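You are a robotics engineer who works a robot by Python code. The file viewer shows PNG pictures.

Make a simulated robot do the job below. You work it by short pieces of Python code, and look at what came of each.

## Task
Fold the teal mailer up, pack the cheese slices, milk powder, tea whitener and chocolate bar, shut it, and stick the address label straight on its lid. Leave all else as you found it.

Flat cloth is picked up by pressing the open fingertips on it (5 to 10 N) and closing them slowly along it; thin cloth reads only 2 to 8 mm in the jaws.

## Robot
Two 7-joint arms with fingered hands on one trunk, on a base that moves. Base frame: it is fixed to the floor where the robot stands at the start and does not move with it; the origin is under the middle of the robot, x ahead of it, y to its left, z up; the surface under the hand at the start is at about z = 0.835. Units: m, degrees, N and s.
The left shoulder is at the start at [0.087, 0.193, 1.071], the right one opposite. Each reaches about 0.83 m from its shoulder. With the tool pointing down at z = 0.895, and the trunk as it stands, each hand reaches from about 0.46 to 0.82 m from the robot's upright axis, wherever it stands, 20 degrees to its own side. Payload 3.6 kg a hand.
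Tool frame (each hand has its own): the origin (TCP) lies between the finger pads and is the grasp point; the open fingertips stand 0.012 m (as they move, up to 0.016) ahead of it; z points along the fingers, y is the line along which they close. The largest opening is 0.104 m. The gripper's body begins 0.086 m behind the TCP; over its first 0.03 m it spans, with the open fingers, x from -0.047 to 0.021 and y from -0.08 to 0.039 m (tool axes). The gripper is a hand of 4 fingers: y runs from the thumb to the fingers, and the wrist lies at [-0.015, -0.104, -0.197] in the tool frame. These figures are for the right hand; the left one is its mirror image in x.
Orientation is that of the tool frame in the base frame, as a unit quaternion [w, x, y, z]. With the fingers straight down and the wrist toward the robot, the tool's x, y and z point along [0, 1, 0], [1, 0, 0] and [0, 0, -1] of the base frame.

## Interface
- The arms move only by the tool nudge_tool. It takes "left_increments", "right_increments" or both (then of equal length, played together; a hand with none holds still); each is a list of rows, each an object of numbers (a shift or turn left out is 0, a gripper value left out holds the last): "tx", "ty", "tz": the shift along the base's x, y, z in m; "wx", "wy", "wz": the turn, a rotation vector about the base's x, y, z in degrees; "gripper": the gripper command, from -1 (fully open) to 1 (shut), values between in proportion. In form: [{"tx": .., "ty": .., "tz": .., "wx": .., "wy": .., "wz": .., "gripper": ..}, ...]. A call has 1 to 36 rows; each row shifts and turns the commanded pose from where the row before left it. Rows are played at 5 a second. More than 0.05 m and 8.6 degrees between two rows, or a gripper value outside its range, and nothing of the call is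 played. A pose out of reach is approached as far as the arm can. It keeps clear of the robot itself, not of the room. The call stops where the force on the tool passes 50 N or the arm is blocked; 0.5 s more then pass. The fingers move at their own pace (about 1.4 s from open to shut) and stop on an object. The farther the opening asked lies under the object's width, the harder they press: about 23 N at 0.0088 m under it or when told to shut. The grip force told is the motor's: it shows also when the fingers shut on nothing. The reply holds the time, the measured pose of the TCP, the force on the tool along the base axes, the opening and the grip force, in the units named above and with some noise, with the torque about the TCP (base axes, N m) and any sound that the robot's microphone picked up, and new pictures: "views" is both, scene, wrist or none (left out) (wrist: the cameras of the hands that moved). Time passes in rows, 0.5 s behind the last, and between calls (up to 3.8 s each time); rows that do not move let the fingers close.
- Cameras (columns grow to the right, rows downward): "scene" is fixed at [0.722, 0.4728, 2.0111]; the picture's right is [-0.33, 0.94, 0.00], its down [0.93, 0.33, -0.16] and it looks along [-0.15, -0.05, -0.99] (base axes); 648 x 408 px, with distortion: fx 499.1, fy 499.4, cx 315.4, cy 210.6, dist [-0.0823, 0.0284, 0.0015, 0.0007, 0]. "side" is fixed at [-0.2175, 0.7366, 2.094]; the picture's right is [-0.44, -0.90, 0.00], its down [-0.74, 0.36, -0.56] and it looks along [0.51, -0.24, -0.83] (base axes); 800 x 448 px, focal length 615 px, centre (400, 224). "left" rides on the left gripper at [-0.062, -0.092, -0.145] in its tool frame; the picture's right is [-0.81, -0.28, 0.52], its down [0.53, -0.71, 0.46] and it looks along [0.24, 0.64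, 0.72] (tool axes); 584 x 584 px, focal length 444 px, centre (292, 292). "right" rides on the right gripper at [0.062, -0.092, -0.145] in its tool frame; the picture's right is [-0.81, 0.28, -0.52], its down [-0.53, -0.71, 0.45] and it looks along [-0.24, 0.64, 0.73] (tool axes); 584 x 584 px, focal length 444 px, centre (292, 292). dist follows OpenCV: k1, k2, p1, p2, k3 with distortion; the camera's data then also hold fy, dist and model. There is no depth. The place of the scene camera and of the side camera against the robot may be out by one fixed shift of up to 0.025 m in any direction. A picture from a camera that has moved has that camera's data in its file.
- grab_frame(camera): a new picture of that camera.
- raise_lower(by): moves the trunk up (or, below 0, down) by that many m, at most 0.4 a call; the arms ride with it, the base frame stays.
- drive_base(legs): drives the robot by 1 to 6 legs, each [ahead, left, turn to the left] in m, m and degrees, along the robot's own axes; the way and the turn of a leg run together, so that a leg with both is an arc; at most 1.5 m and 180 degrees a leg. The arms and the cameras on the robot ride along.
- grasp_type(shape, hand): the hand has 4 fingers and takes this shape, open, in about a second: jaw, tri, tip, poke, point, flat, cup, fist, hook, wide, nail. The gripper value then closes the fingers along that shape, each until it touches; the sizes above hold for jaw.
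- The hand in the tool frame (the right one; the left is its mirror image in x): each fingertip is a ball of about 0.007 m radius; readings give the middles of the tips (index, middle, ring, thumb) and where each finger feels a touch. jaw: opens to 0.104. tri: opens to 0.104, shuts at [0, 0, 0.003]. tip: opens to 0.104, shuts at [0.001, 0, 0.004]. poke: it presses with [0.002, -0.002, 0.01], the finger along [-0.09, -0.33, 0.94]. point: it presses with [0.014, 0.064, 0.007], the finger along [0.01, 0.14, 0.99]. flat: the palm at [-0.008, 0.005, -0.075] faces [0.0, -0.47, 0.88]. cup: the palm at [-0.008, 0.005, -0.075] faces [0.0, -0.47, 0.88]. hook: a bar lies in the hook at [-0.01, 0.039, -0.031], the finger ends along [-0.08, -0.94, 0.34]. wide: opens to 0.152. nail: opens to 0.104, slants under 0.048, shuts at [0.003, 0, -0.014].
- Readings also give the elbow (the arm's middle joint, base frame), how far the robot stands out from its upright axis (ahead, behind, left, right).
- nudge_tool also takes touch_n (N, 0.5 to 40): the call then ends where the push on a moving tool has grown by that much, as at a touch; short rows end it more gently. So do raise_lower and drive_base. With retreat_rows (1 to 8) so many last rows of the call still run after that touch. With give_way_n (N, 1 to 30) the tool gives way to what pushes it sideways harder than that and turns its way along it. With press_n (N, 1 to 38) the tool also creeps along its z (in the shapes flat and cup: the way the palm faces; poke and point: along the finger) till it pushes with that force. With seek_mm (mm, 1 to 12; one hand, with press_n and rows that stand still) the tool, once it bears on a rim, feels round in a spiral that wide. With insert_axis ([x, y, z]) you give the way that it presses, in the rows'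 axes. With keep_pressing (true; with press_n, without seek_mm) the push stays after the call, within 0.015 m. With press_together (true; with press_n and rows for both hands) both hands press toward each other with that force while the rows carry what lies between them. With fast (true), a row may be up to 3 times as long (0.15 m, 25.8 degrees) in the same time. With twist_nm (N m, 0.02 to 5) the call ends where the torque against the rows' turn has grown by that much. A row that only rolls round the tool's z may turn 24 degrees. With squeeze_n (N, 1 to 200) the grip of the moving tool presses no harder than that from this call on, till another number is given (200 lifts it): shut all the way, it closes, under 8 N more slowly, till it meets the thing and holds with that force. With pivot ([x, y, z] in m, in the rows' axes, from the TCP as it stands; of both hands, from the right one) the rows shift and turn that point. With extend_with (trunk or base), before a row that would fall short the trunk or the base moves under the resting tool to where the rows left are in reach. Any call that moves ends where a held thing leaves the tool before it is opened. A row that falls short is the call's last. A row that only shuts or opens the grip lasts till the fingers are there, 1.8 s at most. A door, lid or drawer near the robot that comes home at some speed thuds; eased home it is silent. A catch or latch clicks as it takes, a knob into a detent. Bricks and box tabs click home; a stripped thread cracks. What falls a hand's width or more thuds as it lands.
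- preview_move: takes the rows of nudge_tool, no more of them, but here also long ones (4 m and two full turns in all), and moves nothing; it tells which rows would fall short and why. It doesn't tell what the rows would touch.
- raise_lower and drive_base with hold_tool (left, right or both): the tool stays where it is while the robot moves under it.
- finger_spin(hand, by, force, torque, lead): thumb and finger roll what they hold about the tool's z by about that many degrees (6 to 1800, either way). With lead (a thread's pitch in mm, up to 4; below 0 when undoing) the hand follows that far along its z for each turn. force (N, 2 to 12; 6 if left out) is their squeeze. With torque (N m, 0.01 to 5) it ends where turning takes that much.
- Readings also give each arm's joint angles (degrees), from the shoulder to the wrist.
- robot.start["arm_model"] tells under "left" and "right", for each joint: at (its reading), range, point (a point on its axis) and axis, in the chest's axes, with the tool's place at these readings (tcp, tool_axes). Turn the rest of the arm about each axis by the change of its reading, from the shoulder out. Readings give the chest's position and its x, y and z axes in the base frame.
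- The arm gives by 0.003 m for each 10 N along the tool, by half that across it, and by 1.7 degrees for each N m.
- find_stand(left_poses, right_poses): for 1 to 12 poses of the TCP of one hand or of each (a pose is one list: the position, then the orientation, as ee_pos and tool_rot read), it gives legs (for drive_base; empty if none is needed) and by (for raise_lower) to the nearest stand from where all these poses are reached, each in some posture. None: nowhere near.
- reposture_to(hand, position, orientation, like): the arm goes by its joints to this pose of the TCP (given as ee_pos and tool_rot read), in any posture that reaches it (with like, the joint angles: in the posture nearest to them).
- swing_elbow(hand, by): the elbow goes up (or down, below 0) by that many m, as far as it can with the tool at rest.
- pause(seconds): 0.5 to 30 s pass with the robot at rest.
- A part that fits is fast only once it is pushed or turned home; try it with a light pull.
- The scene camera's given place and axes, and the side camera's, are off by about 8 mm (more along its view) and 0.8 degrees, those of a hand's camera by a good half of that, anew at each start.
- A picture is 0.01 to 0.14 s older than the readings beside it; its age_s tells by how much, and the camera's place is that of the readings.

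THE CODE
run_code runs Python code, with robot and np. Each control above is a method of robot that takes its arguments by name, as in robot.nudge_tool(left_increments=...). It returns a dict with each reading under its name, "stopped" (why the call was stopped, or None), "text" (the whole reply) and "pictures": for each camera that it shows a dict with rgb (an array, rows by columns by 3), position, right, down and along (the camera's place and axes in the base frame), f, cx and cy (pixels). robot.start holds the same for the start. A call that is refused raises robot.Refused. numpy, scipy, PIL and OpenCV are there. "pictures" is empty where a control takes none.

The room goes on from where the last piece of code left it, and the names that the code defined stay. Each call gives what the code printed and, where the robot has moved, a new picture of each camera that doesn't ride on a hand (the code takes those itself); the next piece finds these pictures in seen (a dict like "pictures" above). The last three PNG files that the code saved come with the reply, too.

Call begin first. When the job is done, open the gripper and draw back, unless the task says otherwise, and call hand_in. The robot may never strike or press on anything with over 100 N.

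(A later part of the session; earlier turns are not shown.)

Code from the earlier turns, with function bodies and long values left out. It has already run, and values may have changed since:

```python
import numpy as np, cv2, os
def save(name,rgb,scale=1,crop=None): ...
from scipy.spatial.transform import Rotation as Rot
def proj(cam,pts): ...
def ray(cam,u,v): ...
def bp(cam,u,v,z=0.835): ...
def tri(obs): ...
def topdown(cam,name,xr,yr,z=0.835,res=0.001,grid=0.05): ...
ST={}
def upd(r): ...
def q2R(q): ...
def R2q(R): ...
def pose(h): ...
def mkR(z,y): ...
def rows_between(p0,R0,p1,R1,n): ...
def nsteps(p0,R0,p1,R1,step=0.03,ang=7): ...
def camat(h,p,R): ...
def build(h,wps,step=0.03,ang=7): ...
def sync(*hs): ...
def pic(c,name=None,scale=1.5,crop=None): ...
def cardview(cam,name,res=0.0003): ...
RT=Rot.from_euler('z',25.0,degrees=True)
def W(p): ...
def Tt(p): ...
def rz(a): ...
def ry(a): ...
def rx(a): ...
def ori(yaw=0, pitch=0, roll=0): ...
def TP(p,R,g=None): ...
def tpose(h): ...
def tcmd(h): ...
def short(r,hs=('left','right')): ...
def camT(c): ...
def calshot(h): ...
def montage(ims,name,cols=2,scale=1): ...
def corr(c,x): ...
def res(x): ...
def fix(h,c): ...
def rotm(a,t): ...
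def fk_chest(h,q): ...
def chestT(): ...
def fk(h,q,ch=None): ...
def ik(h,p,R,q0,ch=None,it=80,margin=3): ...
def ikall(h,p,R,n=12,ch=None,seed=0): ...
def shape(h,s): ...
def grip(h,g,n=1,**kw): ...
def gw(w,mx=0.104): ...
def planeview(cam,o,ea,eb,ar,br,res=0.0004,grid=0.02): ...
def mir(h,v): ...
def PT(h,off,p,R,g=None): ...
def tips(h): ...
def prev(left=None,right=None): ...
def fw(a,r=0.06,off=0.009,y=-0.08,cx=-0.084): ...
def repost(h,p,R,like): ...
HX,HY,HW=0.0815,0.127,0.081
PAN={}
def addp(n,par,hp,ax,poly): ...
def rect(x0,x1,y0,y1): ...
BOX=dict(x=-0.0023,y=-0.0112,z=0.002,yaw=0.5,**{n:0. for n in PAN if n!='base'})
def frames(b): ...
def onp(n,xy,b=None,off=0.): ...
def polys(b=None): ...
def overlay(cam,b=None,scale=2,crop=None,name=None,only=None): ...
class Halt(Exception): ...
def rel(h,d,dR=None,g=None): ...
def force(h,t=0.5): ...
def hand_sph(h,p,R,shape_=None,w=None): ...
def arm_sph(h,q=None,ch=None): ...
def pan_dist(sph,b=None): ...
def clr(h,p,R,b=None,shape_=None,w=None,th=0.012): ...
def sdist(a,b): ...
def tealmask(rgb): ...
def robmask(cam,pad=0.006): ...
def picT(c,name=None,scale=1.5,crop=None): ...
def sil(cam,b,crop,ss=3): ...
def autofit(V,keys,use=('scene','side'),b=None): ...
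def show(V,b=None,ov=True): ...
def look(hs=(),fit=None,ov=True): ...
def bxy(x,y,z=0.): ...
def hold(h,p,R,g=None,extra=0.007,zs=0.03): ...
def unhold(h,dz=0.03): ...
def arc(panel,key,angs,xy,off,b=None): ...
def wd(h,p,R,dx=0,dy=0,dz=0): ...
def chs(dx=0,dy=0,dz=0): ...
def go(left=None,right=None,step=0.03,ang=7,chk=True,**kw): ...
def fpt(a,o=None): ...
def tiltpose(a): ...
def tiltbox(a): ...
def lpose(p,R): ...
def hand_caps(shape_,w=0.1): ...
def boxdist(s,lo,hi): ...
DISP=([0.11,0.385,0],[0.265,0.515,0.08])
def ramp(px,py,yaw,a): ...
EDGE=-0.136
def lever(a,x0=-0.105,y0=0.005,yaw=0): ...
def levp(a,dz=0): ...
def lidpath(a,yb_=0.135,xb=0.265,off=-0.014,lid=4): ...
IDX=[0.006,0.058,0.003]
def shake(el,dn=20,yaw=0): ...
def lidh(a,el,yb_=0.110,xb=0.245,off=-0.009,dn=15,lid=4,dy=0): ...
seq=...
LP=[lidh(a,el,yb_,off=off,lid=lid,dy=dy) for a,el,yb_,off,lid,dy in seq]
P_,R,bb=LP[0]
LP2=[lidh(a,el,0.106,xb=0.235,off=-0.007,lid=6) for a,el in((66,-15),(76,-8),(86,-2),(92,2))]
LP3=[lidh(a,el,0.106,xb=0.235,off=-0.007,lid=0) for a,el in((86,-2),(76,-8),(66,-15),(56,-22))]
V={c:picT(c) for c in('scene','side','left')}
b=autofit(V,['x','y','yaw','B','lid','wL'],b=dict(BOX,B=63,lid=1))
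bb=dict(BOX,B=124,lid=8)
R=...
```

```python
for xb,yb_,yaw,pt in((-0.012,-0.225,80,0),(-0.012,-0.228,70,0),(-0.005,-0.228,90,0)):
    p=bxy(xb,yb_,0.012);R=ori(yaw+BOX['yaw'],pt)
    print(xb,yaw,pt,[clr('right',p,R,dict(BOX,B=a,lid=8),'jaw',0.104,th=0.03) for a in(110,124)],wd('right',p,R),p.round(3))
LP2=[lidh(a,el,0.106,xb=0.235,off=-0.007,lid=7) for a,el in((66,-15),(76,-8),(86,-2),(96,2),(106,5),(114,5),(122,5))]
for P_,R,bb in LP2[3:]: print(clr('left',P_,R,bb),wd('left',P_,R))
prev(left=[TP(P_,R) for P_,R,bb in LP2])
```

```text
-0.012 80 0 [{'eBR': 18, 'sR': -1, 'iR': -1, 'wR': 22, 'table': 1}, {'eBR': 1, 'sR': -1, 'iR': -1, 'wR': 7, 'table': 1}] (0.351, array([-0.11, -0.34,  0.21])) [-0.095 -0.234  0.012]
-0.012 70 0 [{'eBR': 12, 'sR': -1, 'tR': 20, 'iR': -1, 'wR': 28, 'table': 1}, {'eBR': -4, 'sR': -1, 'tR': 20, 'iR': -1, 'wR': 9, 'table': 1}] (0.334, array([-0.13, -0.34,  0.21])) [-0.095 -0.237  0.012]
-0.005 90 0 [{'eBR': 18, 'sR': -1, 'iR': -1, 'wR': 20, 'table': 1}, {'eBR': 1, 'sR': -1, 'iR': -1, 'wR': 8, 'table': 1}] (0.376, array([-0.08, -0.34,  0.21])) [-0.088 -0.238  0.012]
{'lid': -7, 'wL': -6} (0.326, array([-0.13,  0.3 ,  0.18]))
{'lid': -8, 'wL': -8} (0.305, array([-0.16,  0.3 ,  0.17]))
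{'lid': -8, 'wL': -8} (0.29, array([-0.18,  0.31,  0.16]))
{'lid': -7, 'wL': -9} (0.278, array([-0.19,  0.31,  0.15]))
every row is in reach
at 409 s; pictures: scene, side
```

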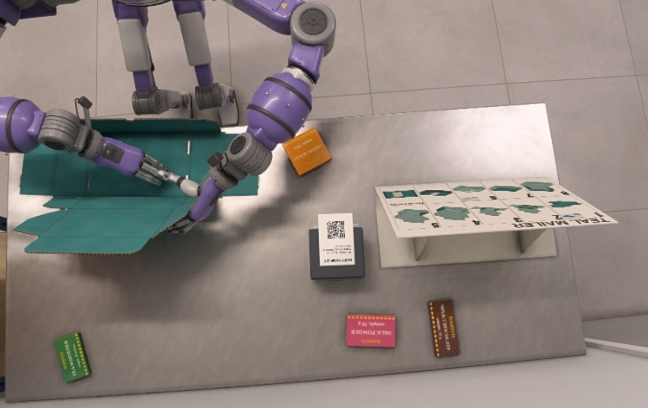

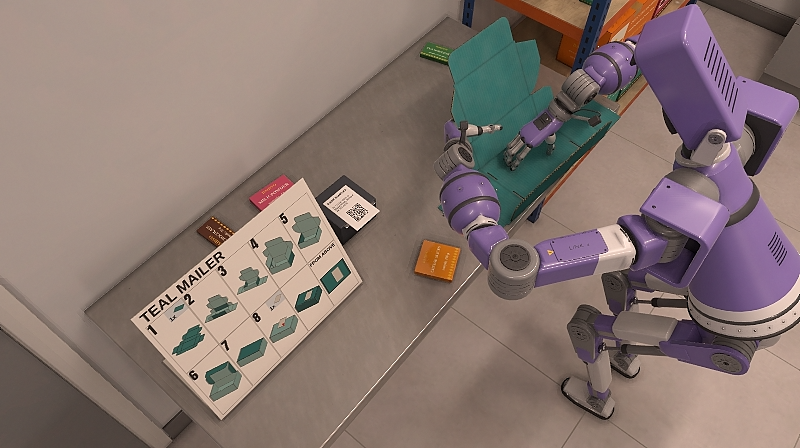

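```python
unhold('right',0.03)
Rh=ori(88+BOX['yaw'],0)
go(right=[TP(bxy(-0.015,-0.10,0.05),ori(72+BOX['yaw'],0)),TP(bxy(-0.02,-0.228,0.04),Rh)],step=0.02)
go(right=TP(bxy(-0.02,-0.228,0.003),Rh),step=0.004,still=3)
print(Tt(ST['right_elbow']).round(2))
V={c:picT(c) for c in('scene','side')};BOX.update(autofit(V,['x','y','yaw','B']))
LP2=[lidh(a,el,0.106,xb=0.235,off=-0.007,lid=7) for a,el in((60,-18),(66,-15),(76,-8),(86,-2),(96,2),(106,5),(113,5),(120,5))]
go(left=[TP(P_,R) for P_,R,bb in LP2],step=0.008,ang=3,still=3)
V={c:picT(c) for c in('scene','side','left')}
b=autofit(V,['x','y','yaw','B','lid'],b=dict(BOX,B=121,lid=7));show(V,b);os.rename('fixed.png','f1.png')
LP3=[lidh(a,el,0.106,xb=0.235,off=-0.007,lid=0) for a,el in((118,5),(106,5),(96,2),(86,-2),(78,-6))]
go(left=[TP(P_,R) for P_,R,bb in LP3],step=0.012,ang=4,still=2)
V={c:picT(c) for c in('scene','side','left')}
b=autofit(V,['x','y','yaw','B','lid'],b=dict(b,B=88,lid=1));show(V,b);BOX.update(b)
```

```text
!! right off by [ 0.0027 -0.0027 -0.0001], 0.5 deg
t=416.7 stopped=None
  right T=[-0.1001 -0.2388  0.0399] F=[ 0.4  0.5 -0.1] w=0.0960 gf=0.1
  !! right off by [ 0.0014 -0.0013  0.0094], 1.8 deg
t=420.4 stopped=None
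  right T=[-0.1014 -0.2374  0.0124] F=[-2.3 -3.2 19.5] w=0.0947 gf=0.0
  # right_touch: [-, [-0.0082, 0.0614, 0.011], -, [0.0001, -0.0596, 0.0078]]
[-0.35 -0.5   0.22]
{'x': -0.0599, 'y': -0.011, 'yaw': -5.7283, 'B': 60.0309}
t=429.5 stopped=None
  left T=[-0.1017  0.1059  0.1226] F=[2.2 0.9 1.1] w=0.0973 gf=0.1
  # left_touch: [-, -, [0.0318, 0.0561, 0.001], [-0.0062, -0.0194, -0.0783]]
  # right_touch: [-, [-0.0085, 0.063, 0.0108], -, [0.0025, -0.0616, 0.0077]]
{'x': -0.0643, 'y': -0.0104, 'yaw': -4.9417, 'B': 125.626, 'lid': 5.7707}
t=436.3 stopped=None
  left T=[0.0129 0.0933 0.1511] F=[ 0.4  0.2 -0.2] w=0.0968 gf=0.0
  # right_touch: [-, [-0.0083, 0.062, 0.0107], -, [0.0034, -0.0639, 0.0089]]
{'x': -0.0626, 'y': -0.0094, 'yaw': -4.9153, 'B': 87.8878, 'lid': 2.7152}
at 438 s; pictures: scene, side, f1.png, fixed.png, hands.png
```

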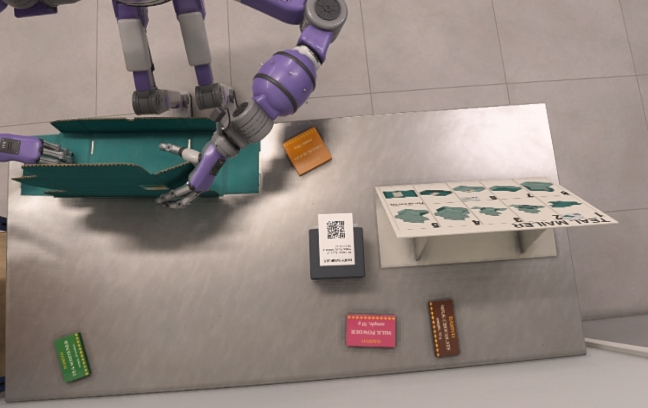

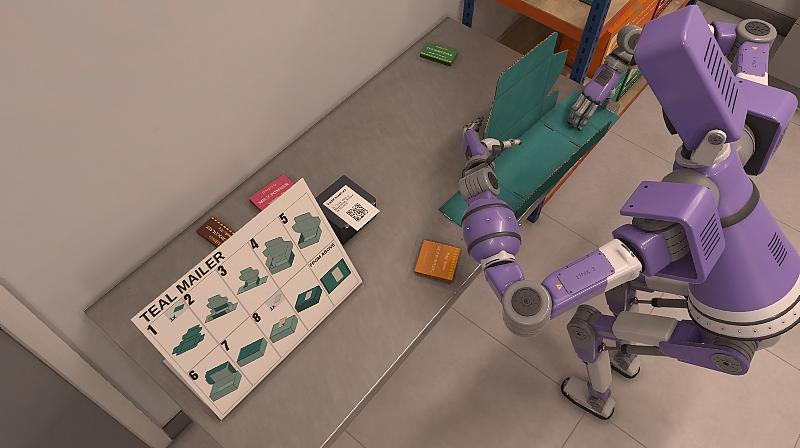

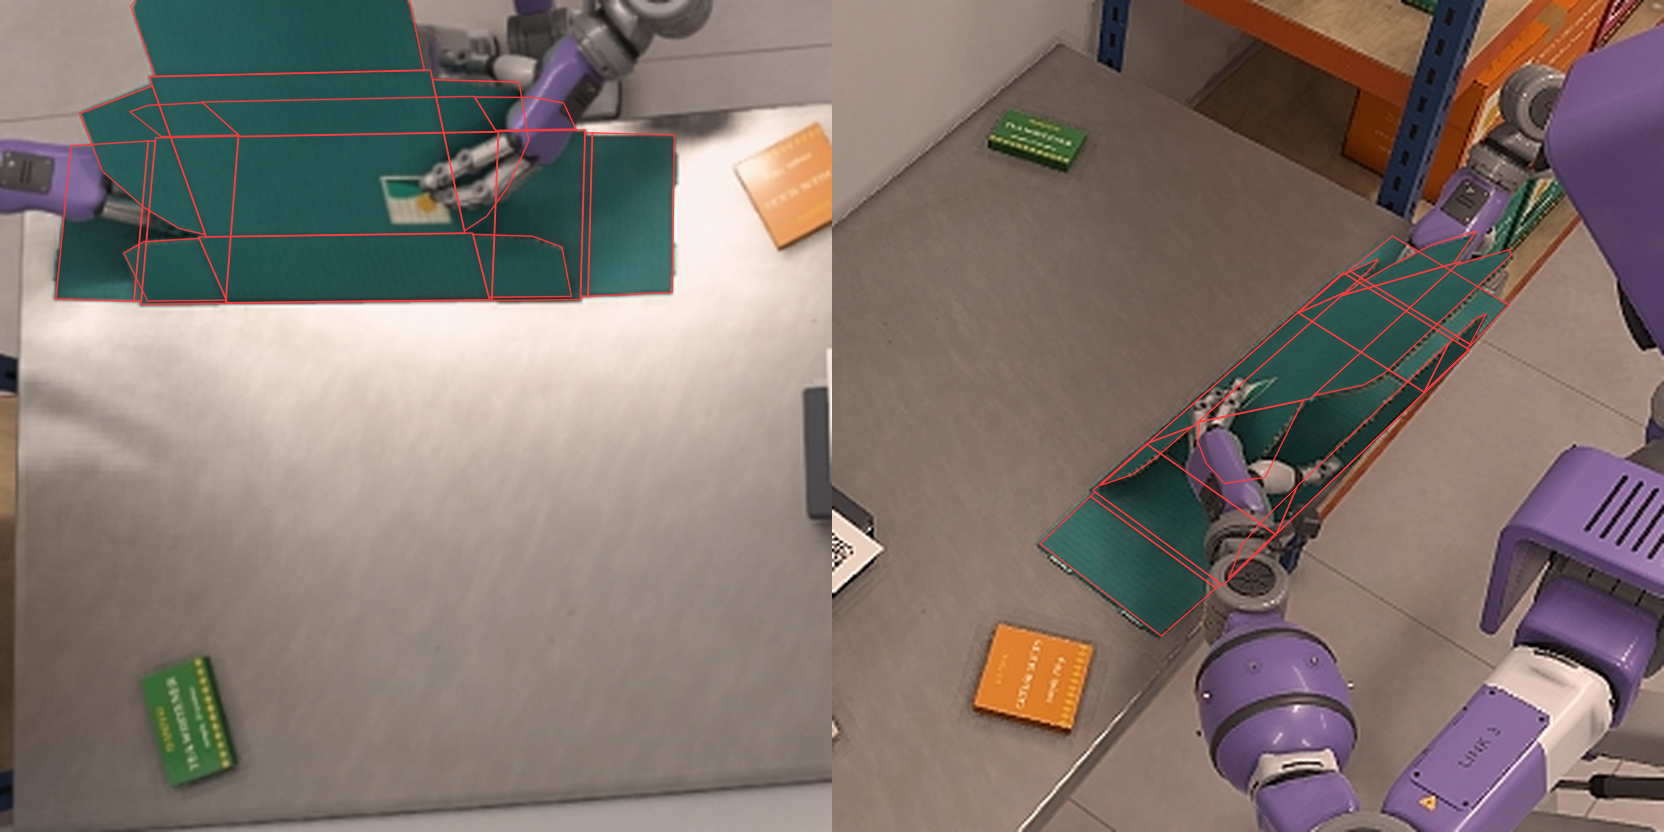

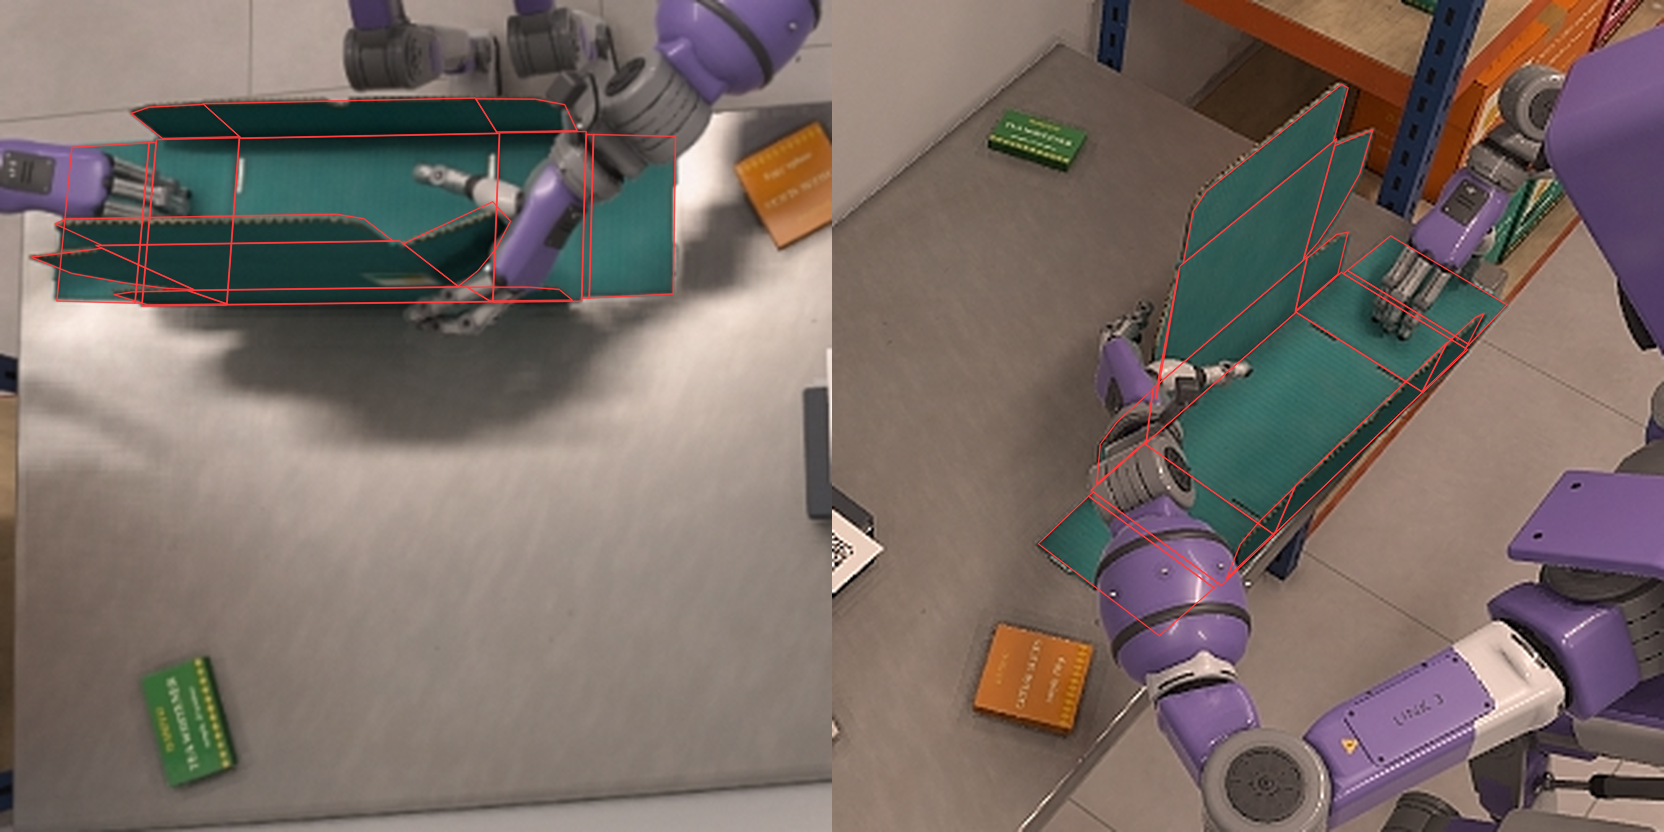

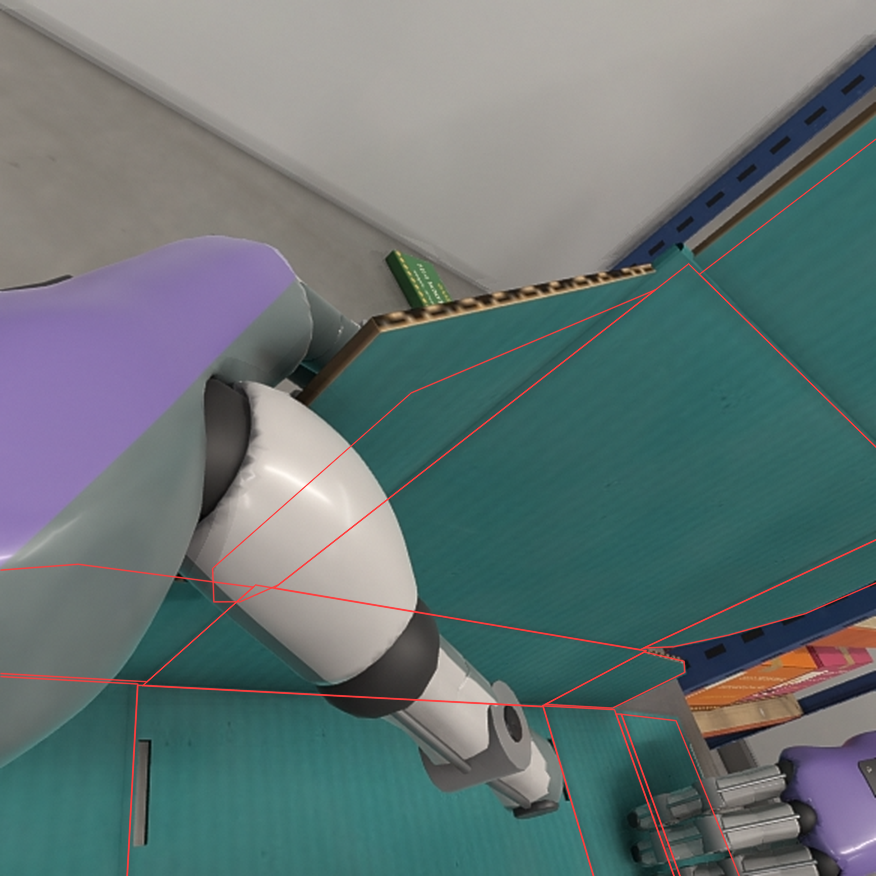

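```python
BOX['wL']=25
POST=([0.025,-0.42,-0.9],[0.085,-0.352,1.2]);SHELF=([0.025,-1.5,-0.9],[0.5,-0.355,0.085]);WALL=([0.478,-2,-1],[0.6,2,2])
CARDP=np.array([[0.052,0.555,0.0],[0.205,0.55,0.266],[0.217,0.978,0.268],[0.062,0.98,0.0]])
def carddist(s):
    o=CARDP[0];a=CARDP[3]-o;b_=CARDP[1]-o;d=s[:,:3]-o
    u=np.clip(d@a/(a@a),0,1);v=np.clip(d@b_/(b_@b_),0,1)
    return (np.linalg.norm(d-u[:,None]*a-v[:,None]*b_,axis=1)-s[:,3]).min()-0.003
def env(s): return dict(post=boxdist(s,*POST),shelf=boxdist(s,*SHELF),wall=boxdist(s,*WALL),disp=boxdist(s,*DISP),card=carddist(s))
def pathclr(h,wps,b=None,shape_=None,w=None,th=0.012,start=None,arm=True,pr=True):
    p0,R0=start or tcmd(h);o='left' if h=='right' else 'right'
    so=np.vstack([hand_sph(o,*tpose(o)),arm_sph(o)]);res=[];q=ST[h+'_joint angles']
    for wp in wps:
        p1,R1=Tt(wp[0]),RT.inv()*wp[1];n=nsteps(p0,R0,p1,R1,0.012,5);m={}
        for i in range(1,n+1):
            p=p0+(p1-p0)*i/n;R=Rot.from_rotvec((R1*R0.inv()).as_rotvec()*i/n)*R0
            s=hand_sph(h,p,R,shape_,w);d={k:v[0] for k,v in pan_dist(s,b).items()};d.update(env(s));d['other']=sdist(s,so)
            on=s[:,0]+s[:,3]>EDGE
            if on.any(): d['table']=(s[on,2]-s[on,3]).min()-0.001
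            for k,v in d.items(): m[k]=min(m.get(k,9),v)
        res.append({k:round(v*1000) for k,v in m.items() if v<th});p0,R0=p1,R1
    if pr: print(h,res)
    return res
p,R=tcmd('left');yb=BOX['yaw']
wl=[TP(p+[-0.012,0.12,0.0],R),TP([-0.07,0.24,0.18],shake(0,45,0)),TP(bxy(-0.03,0.08,0.13),ori(-55+yb,0)),TP(bxy(-0.008,0.04,0.04),ori(-65+yb,0))]
pathclr('left',wl);prev(left=wl)
```

```text
left [{'wL': 1}, {}, {'wL': 6}, {}]
every row is in reach
at 441 s; pictures: scene, side
```

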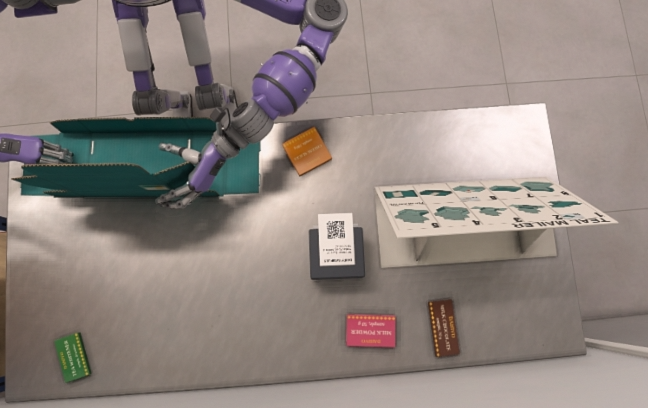

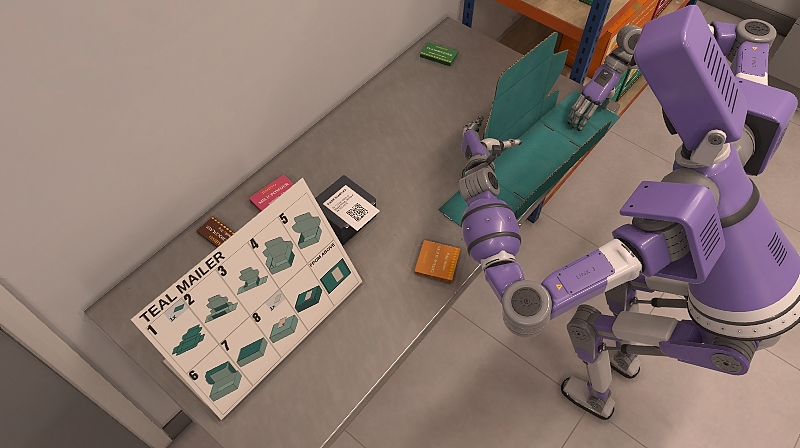

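```python
go(left=wl[0],step=0.015);go(left=[wl[1],TP([-0.07,0.17,0.16],ori(-45,0))])
unhold('right',0.12)
go(right=TP([-0.10,-0.24,0.15],ori(50,0)))
r=upd(robot.drive_base(legs=[[-0.13,0,0]]));short(r);sync()
V=look(('left','right'),['x','y','yaw','B','lid','F','wL'])
```

```text
t=445.8 stopped=None
  left T=[0.0012 0.2117 0.1504] F=[-1.3 -0.5 -0.5] w=0.0968 gf=0.0
  # right_touch: [-, [-0.0082, 0.0622, 0.0108], -, [0.0041, -0.0622, 0.0078]]
t=449.7 stopped=None
  left T=[-0.0698  0.1707  0.1588] F=[0.  0.5 0.6] w=0.0968 gf=0.0
  # right_touch: [-, [-0.008, 0.0609, 0.0115], -, [0.0049, -0.0634, 0.0074]]
  !! right off by [ 0.0018 -0.0024  0.    ], 0.3 deg
t=455.0 stopped=None
  right T=[-0.0982 -0.2424  0.15  ] F=[-0.3 -0.5 -0.2] w=0.0936 gf=0.1
t=457.1 stopped=None
  left T=[-0.1961  0.1709  0.1573] F=[ 0.6 -0.5  0.8] w=0.0968 gf=0.0
  right T=[-0.2259 -0.2419  0.1486] F=[ 0.  -0.2 -0.8] w=0.0936 gf=0.1
{'x': -0.0627, 'y': -0.0094, 'yaw': -4.9632, 'B': 89.5277, 'lid': 0.4511, 'F': 87.7256, 'wL': 27.4824}
at 460 s; pictures: scene, side, fixed.png, hands.png
```

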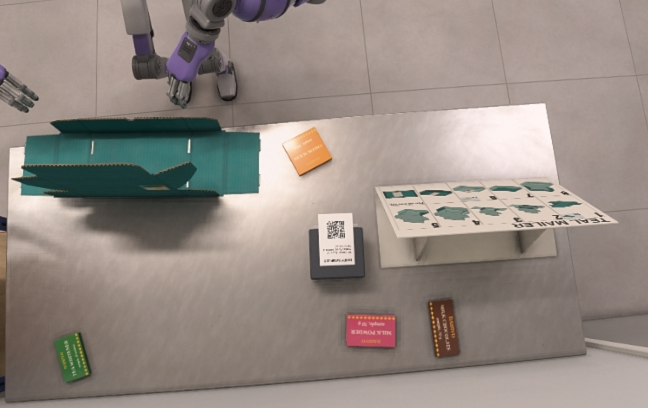

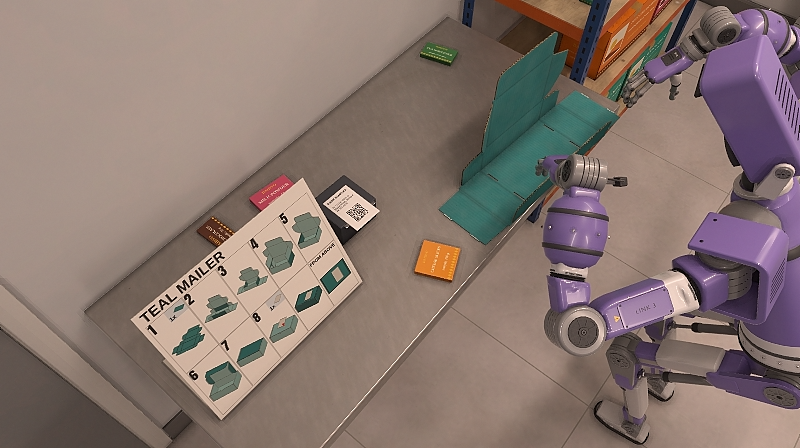

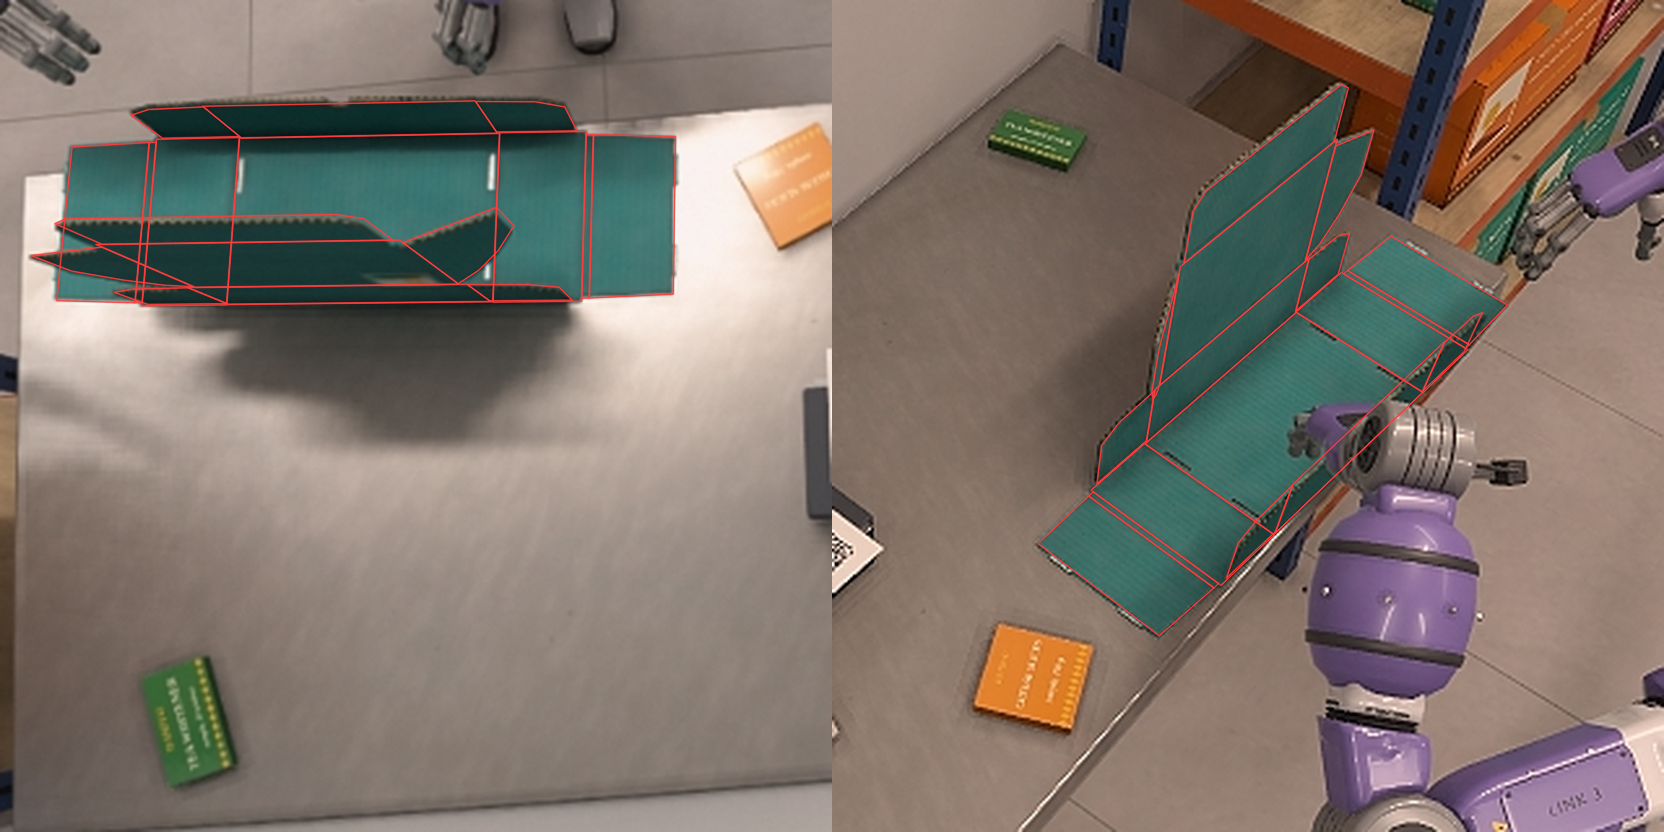

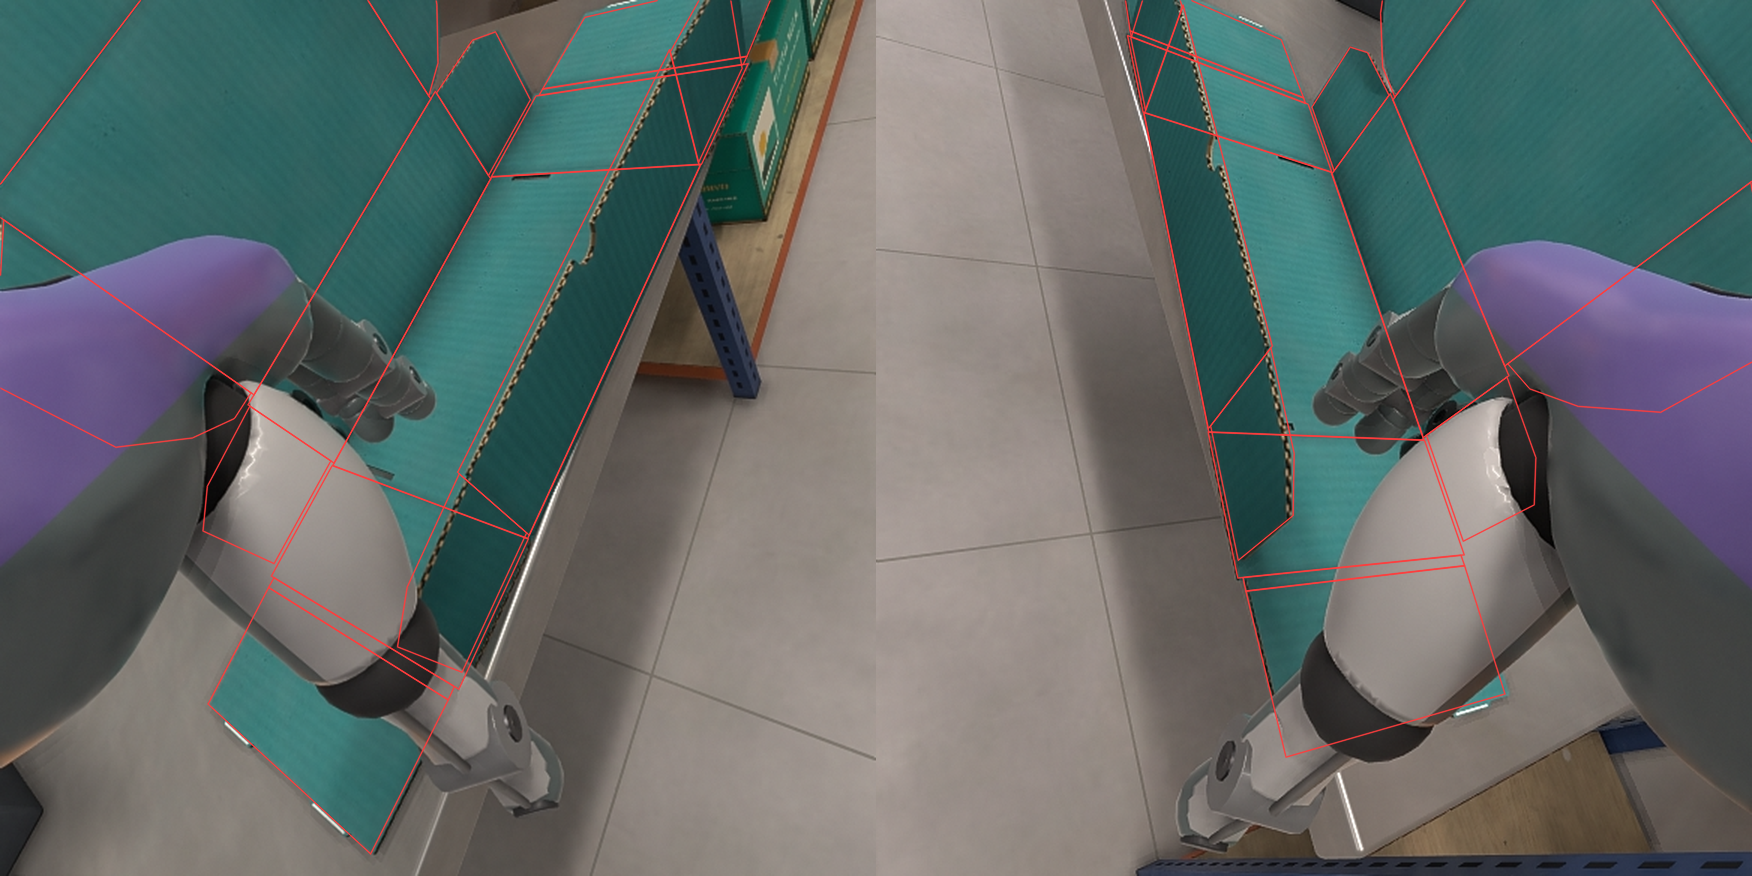

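```python
BOX['F']=86.5
def press(h,p,R,z=0.004,z0=0.04,g=None):
    go(**{h:TP([p[0],p[1],z0],R,g)},step=0.015,quiet=True)
    go(**{h:TP([p[0],p[1],z],R)},step=0.004,still=2)
yb=BOX['yaw'];Rh=ori(-65+yb,0)
wl=[TP(bxy(-0.025,0.05,0.14),ori(-60+yb,0)),TP(bxy(-0.008,0.04,0.06),Rh)];pathclr('left',wl)
go(left=wl);press('left',bxy(-0.008,0.04),Rh,0.005)
def contact(h,panel,bb,xy,R,off,shape_='jaw',w=0.104,gap=0.0,side=-1):
    # hand pose whose nearest part just touches the panel's outer (side=-1) or inner face
    Rp,t=frames(bb)[panel];n=Rp[:,2]*side;p=onp(panel,xy,bb)+n*0.06-R.apply(mir(h,off));s0=hand_sph(h,p,R,shape_,w)
    for d in np.arange(0,0.075,0.0005):
        s=s0.copy();s[:,:3]-=n*d
        if pan_dist1(s,bb,panel)<=gap: break
    return p-n*d
def pan_dist1(sph,b,n):
    R,t=frames(b)[n];L=(sph[:,:3]-t)@R;P2=PAN[n]['poly'][:,:2];Bv=np.roll(P2,-1,0)-P2
    d=L[:,None,:2]-P2[None];s=np.clip((d*Bv).sum(2)/(Bv*Bv).sum(1),0,1);de=np.linalg.norm(d-s[...,None]*Bv,axis=2).min(1)
    cr=Bv[None,:,0]*d[...,1]-Bv[None,:,1]*d[...,0];de[(cr>=0).all(1)|(cr<=0).all(1)]=0
    return (np.hypot(de,L[:,2])-sph[:,3]-0.0015).min()
def report(h,poses,shape_='jaw',w=0.104,th=0.012):
    o='left' if h=='right' else 'right';so=np.vstack([hand_sph(o,*tpose(o)),arm_sph(o)])
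    for a,p,R,bb in poses:
        s=hand_sph(h,p,R,shape_,w);e={k:round(v*1000) for k,v in dict(env(s),other=sdist(s,so)).items() if v<0.03}
        print(a,p.round(3),clr(h,p,R,bb,shape_,w,th),e,wd(h,p,R)[0])
def earplan(h,ear,angs):
    s=1 if h=='left' else -1;out=[];yb=BOX['yaw']
    for a in angs:
        bb=dict(BOX);bb[ear]=a
        if ear[1]=='F':
            R=ori(yb-s*np.interp(a,[0,60,125],[15,62,105]),3);xy=(-HX-0.024,s*(0.125+np.interp(a,[0,125],[0.04,0.042])))
        else:
            R=ori(yb-s*np.interp(a,[0,60,125],[0,28,55]),0,-s*np.interp(a,[0,60,125],[38,20,0]));xy=(HX+np.interp(a,[0,60,125],[0.046,0.036,0.026]),s*(0.125+np.interp(a,[0,125],[0.055,0.064])))
        out.append((a,contact(h,ear,bb,xy,R,IDX),R,bb))
    return out
EF=earplan('right','eFR',range(0,131,13));report('right',EF)
BOX['eFR']=90;EB=earplan('right','eBR',range(0,131,13));report('right',EB);BOX['eFR']=0
```

```text
left [{}, {}]
t=464.2 stopped=None
  left T=[-0.0683  0.0305  0.0594] F=[-0.1 -0.6  0. ] w=0.0968 gf=0.1
  !! left off by [-0.0002  0.0005  0.0076], 1.4 deg
t=469.0 stopped=None
  left T=[-0.0675  0.0316  0.0126] F=[-1.7  1.6 10.9] w=0.0960 gf=0.1
  # left_touch: [-, [0.009, 0.0612, 0.0109], -, [-0.0008, -0.0598, 0.0083]]
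0 [-0.24  -0.181  0.024] {'eFR': 0} {} 0.21
13 [-0.226 -0.196  0.025] {'eFR': 0} {} 0.237
26 [-0.208 -0.207  0.026] {'eFR': 0} {} 0.271
39 [-0.189 -0.213  0.027] {'eFR': 0} {} 0.309
52 [-0.17  -0.216  0.027] {'eFR': 0} {} 0.348
65 [-0.152 -0.214  0.028] {'eFR': 0} {} 0.383
78 [-0.136 -0.21   0.028] {'eFR': 0} {} 0.414
91 [-0.123 -0.202  0.028] {'eFR': 0} {} 0.442
104 [-0.111 -0.193  0.029] {'eFR': 0} {} 0.468
117 [-0.101 -0.182  0.029] {'eFR': 0} {} 0.491
130 [-0.098 -0.171  0.028] {'eFR': 0} {} 0.502
0 [-0.047 -0.198  0.047] {'eBR': 0} {} 0.417
13 [-0.059 -0.204  0.045] {'eBR': 0} {} 0.42
26 [-0.071 -0.208  0.043] {'eBR': 0} {} 0.421
39 [-0.081 -0.208  0.042] {'eBR': 0} {} 0.421
52 [-0.089 -0.206  0.04 ] {'eBR': 0} {} 0.42
65 [-0.095 -0.201  0.039] {'eBR': 0} {} 0.418
78 [-0.098 -0.194  0.037] {'eBR': 0} {} 0.417
91 [-0.098 -0.187  0.036] {'eBR': 0} {} 0.416
104 [-0.095 -0.177  0.034] {'eBR': 0} {} 0.416
117 [-0.089 -0.167  0.032] {'eBR': 0} {} 0.419
130 [-0.083 -0.157  0.032] {'eBR': 0} {} 0.423
at 469 s; pictures: scene, side
```

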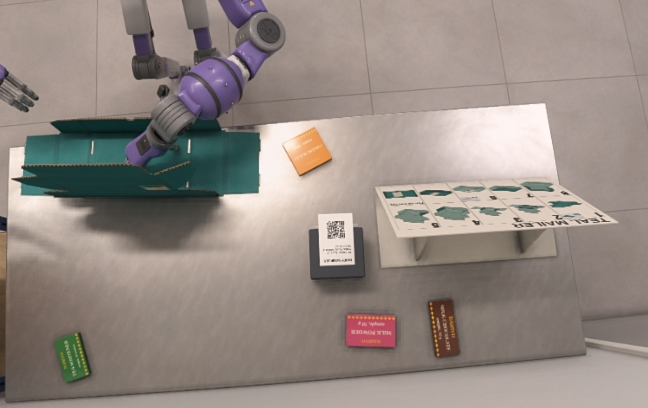

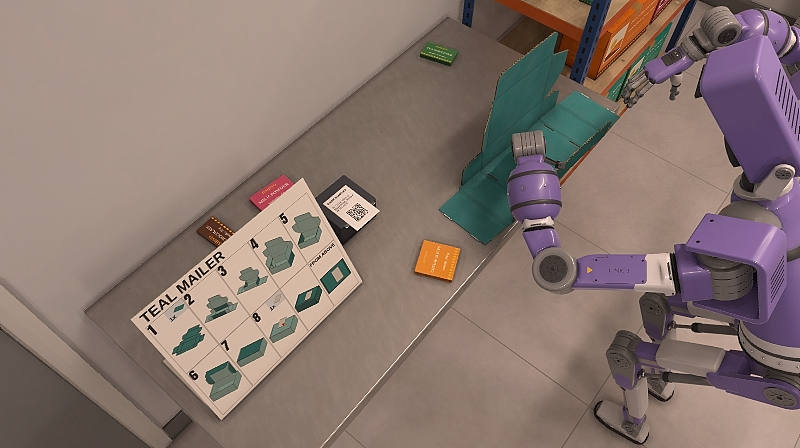

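```python
def earplan(h,ear,angs):
    s=1 if h=='left' else -1;out=[];yb=BOX['yaw']
    for a in angs:
        bb=dict(BOX);bb[ear]=a
        if ear[1]=='F':
            R=ori(yb-s*np.interp(a,[0,60,125],[52,72,108]),3);xy=(-HX-0.024,s*(0.125+np.interp(a,[0,60,125],[0.037,0.036,0.044])))
        else:
            R=ori(yb-s*np.interp(a,[0,60,125],[0,28,55]),0,-s*np.interp(a,[0,60,125],[38,20,0]));xy=(HX+np.interp(a,[0,60,125],[0.046,0.036,0.026]),s*(0.125+np.interp(a,[0,125],[0.055,0.064])))
        out.append((a,contact(h,ear,bb,xy,R,IDX),R,bb))
    return out
EF=earplan('right','eFR',np.linspace(0,124,11));report('right',EF[:3]+EF[-2:])
a,p,R,bb=EF[0];st=p+rz(yb).apply([-0.015,0,0])
wl=[TP(st+[0,-0.01,0.1],R,-1),TP(st,R)];pathclr('right',wl);prev(right=wl+[TP(p,R) for a,p,R,bb in EF])
go(right=wl,step=0.02)
go(right=[TP(p,R) for a,p,R,bb in EF],step=0.008,ang=4,still=3)
V={c:picT(c) for c in('scene','side','left','right')};show(V,dict(BOX,eFR=124));os.rename('hands.png','h1.png')
go(right=[TP(p,R) for a,p,R,bb in EF[-2:4:-1]],step=0.012,still=1)
BOX['eFR']=90
V=look(('left','right'))
```

```text
0.0 [-0.236 -0.207  0.023] {'eFR': 0} {} 0.276
12.4 [-0.222 -0.217  0.024] {'eFR': 0} {} 0.301
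24.8 [-0.205 -0.224  0.025] {'eFR': 0} {} 0.327
111.60000000000001 [-0.1   -0.186  0.029] {'eFR': 0} {} 0.495
124.0 [-0.092 -0.174  0.029] {'eFR': 0} {} 0.512
right [{}, {}]
every row is in reach
t=474.9 stopped=None
  right T=[-0.2508 -0.2052  0.0245] F=[-0.3  0.6 -0.8] w=0.0936 gf=0.1
  # left_touch: [-, [0.0094, 0.0615, 0.0105], -, [-0.0009, -0.0591, 0.0081]]
t=482.2 stopped=None
  right T=[-0.0914 -0.1724  0.0293] F=[ 0.4 -1.4  0.1] w=0.0941 gf=0.1
  # left_touch: [-, [0.0101, 0.0616, 0.0111], -, [-0.003, -0.0613, 0.0086]]
  # right_touch: [-, [-0.0104, 0.0738, -0.0117], -, -]
t=488.8 stopped=None
  right T=[-0.1537 -0.2215  0.0281] F=[ 0.3 -0.4  0.5] w=0.0939 gf=0.0
  # left_touch: [-, [0.0087, 0.0626, 0.01], -, [-0.0023, -0.0582, 0.0087]]
at 491 s; pictures: scene, side, h1.png, fixed.png, hands.png
```

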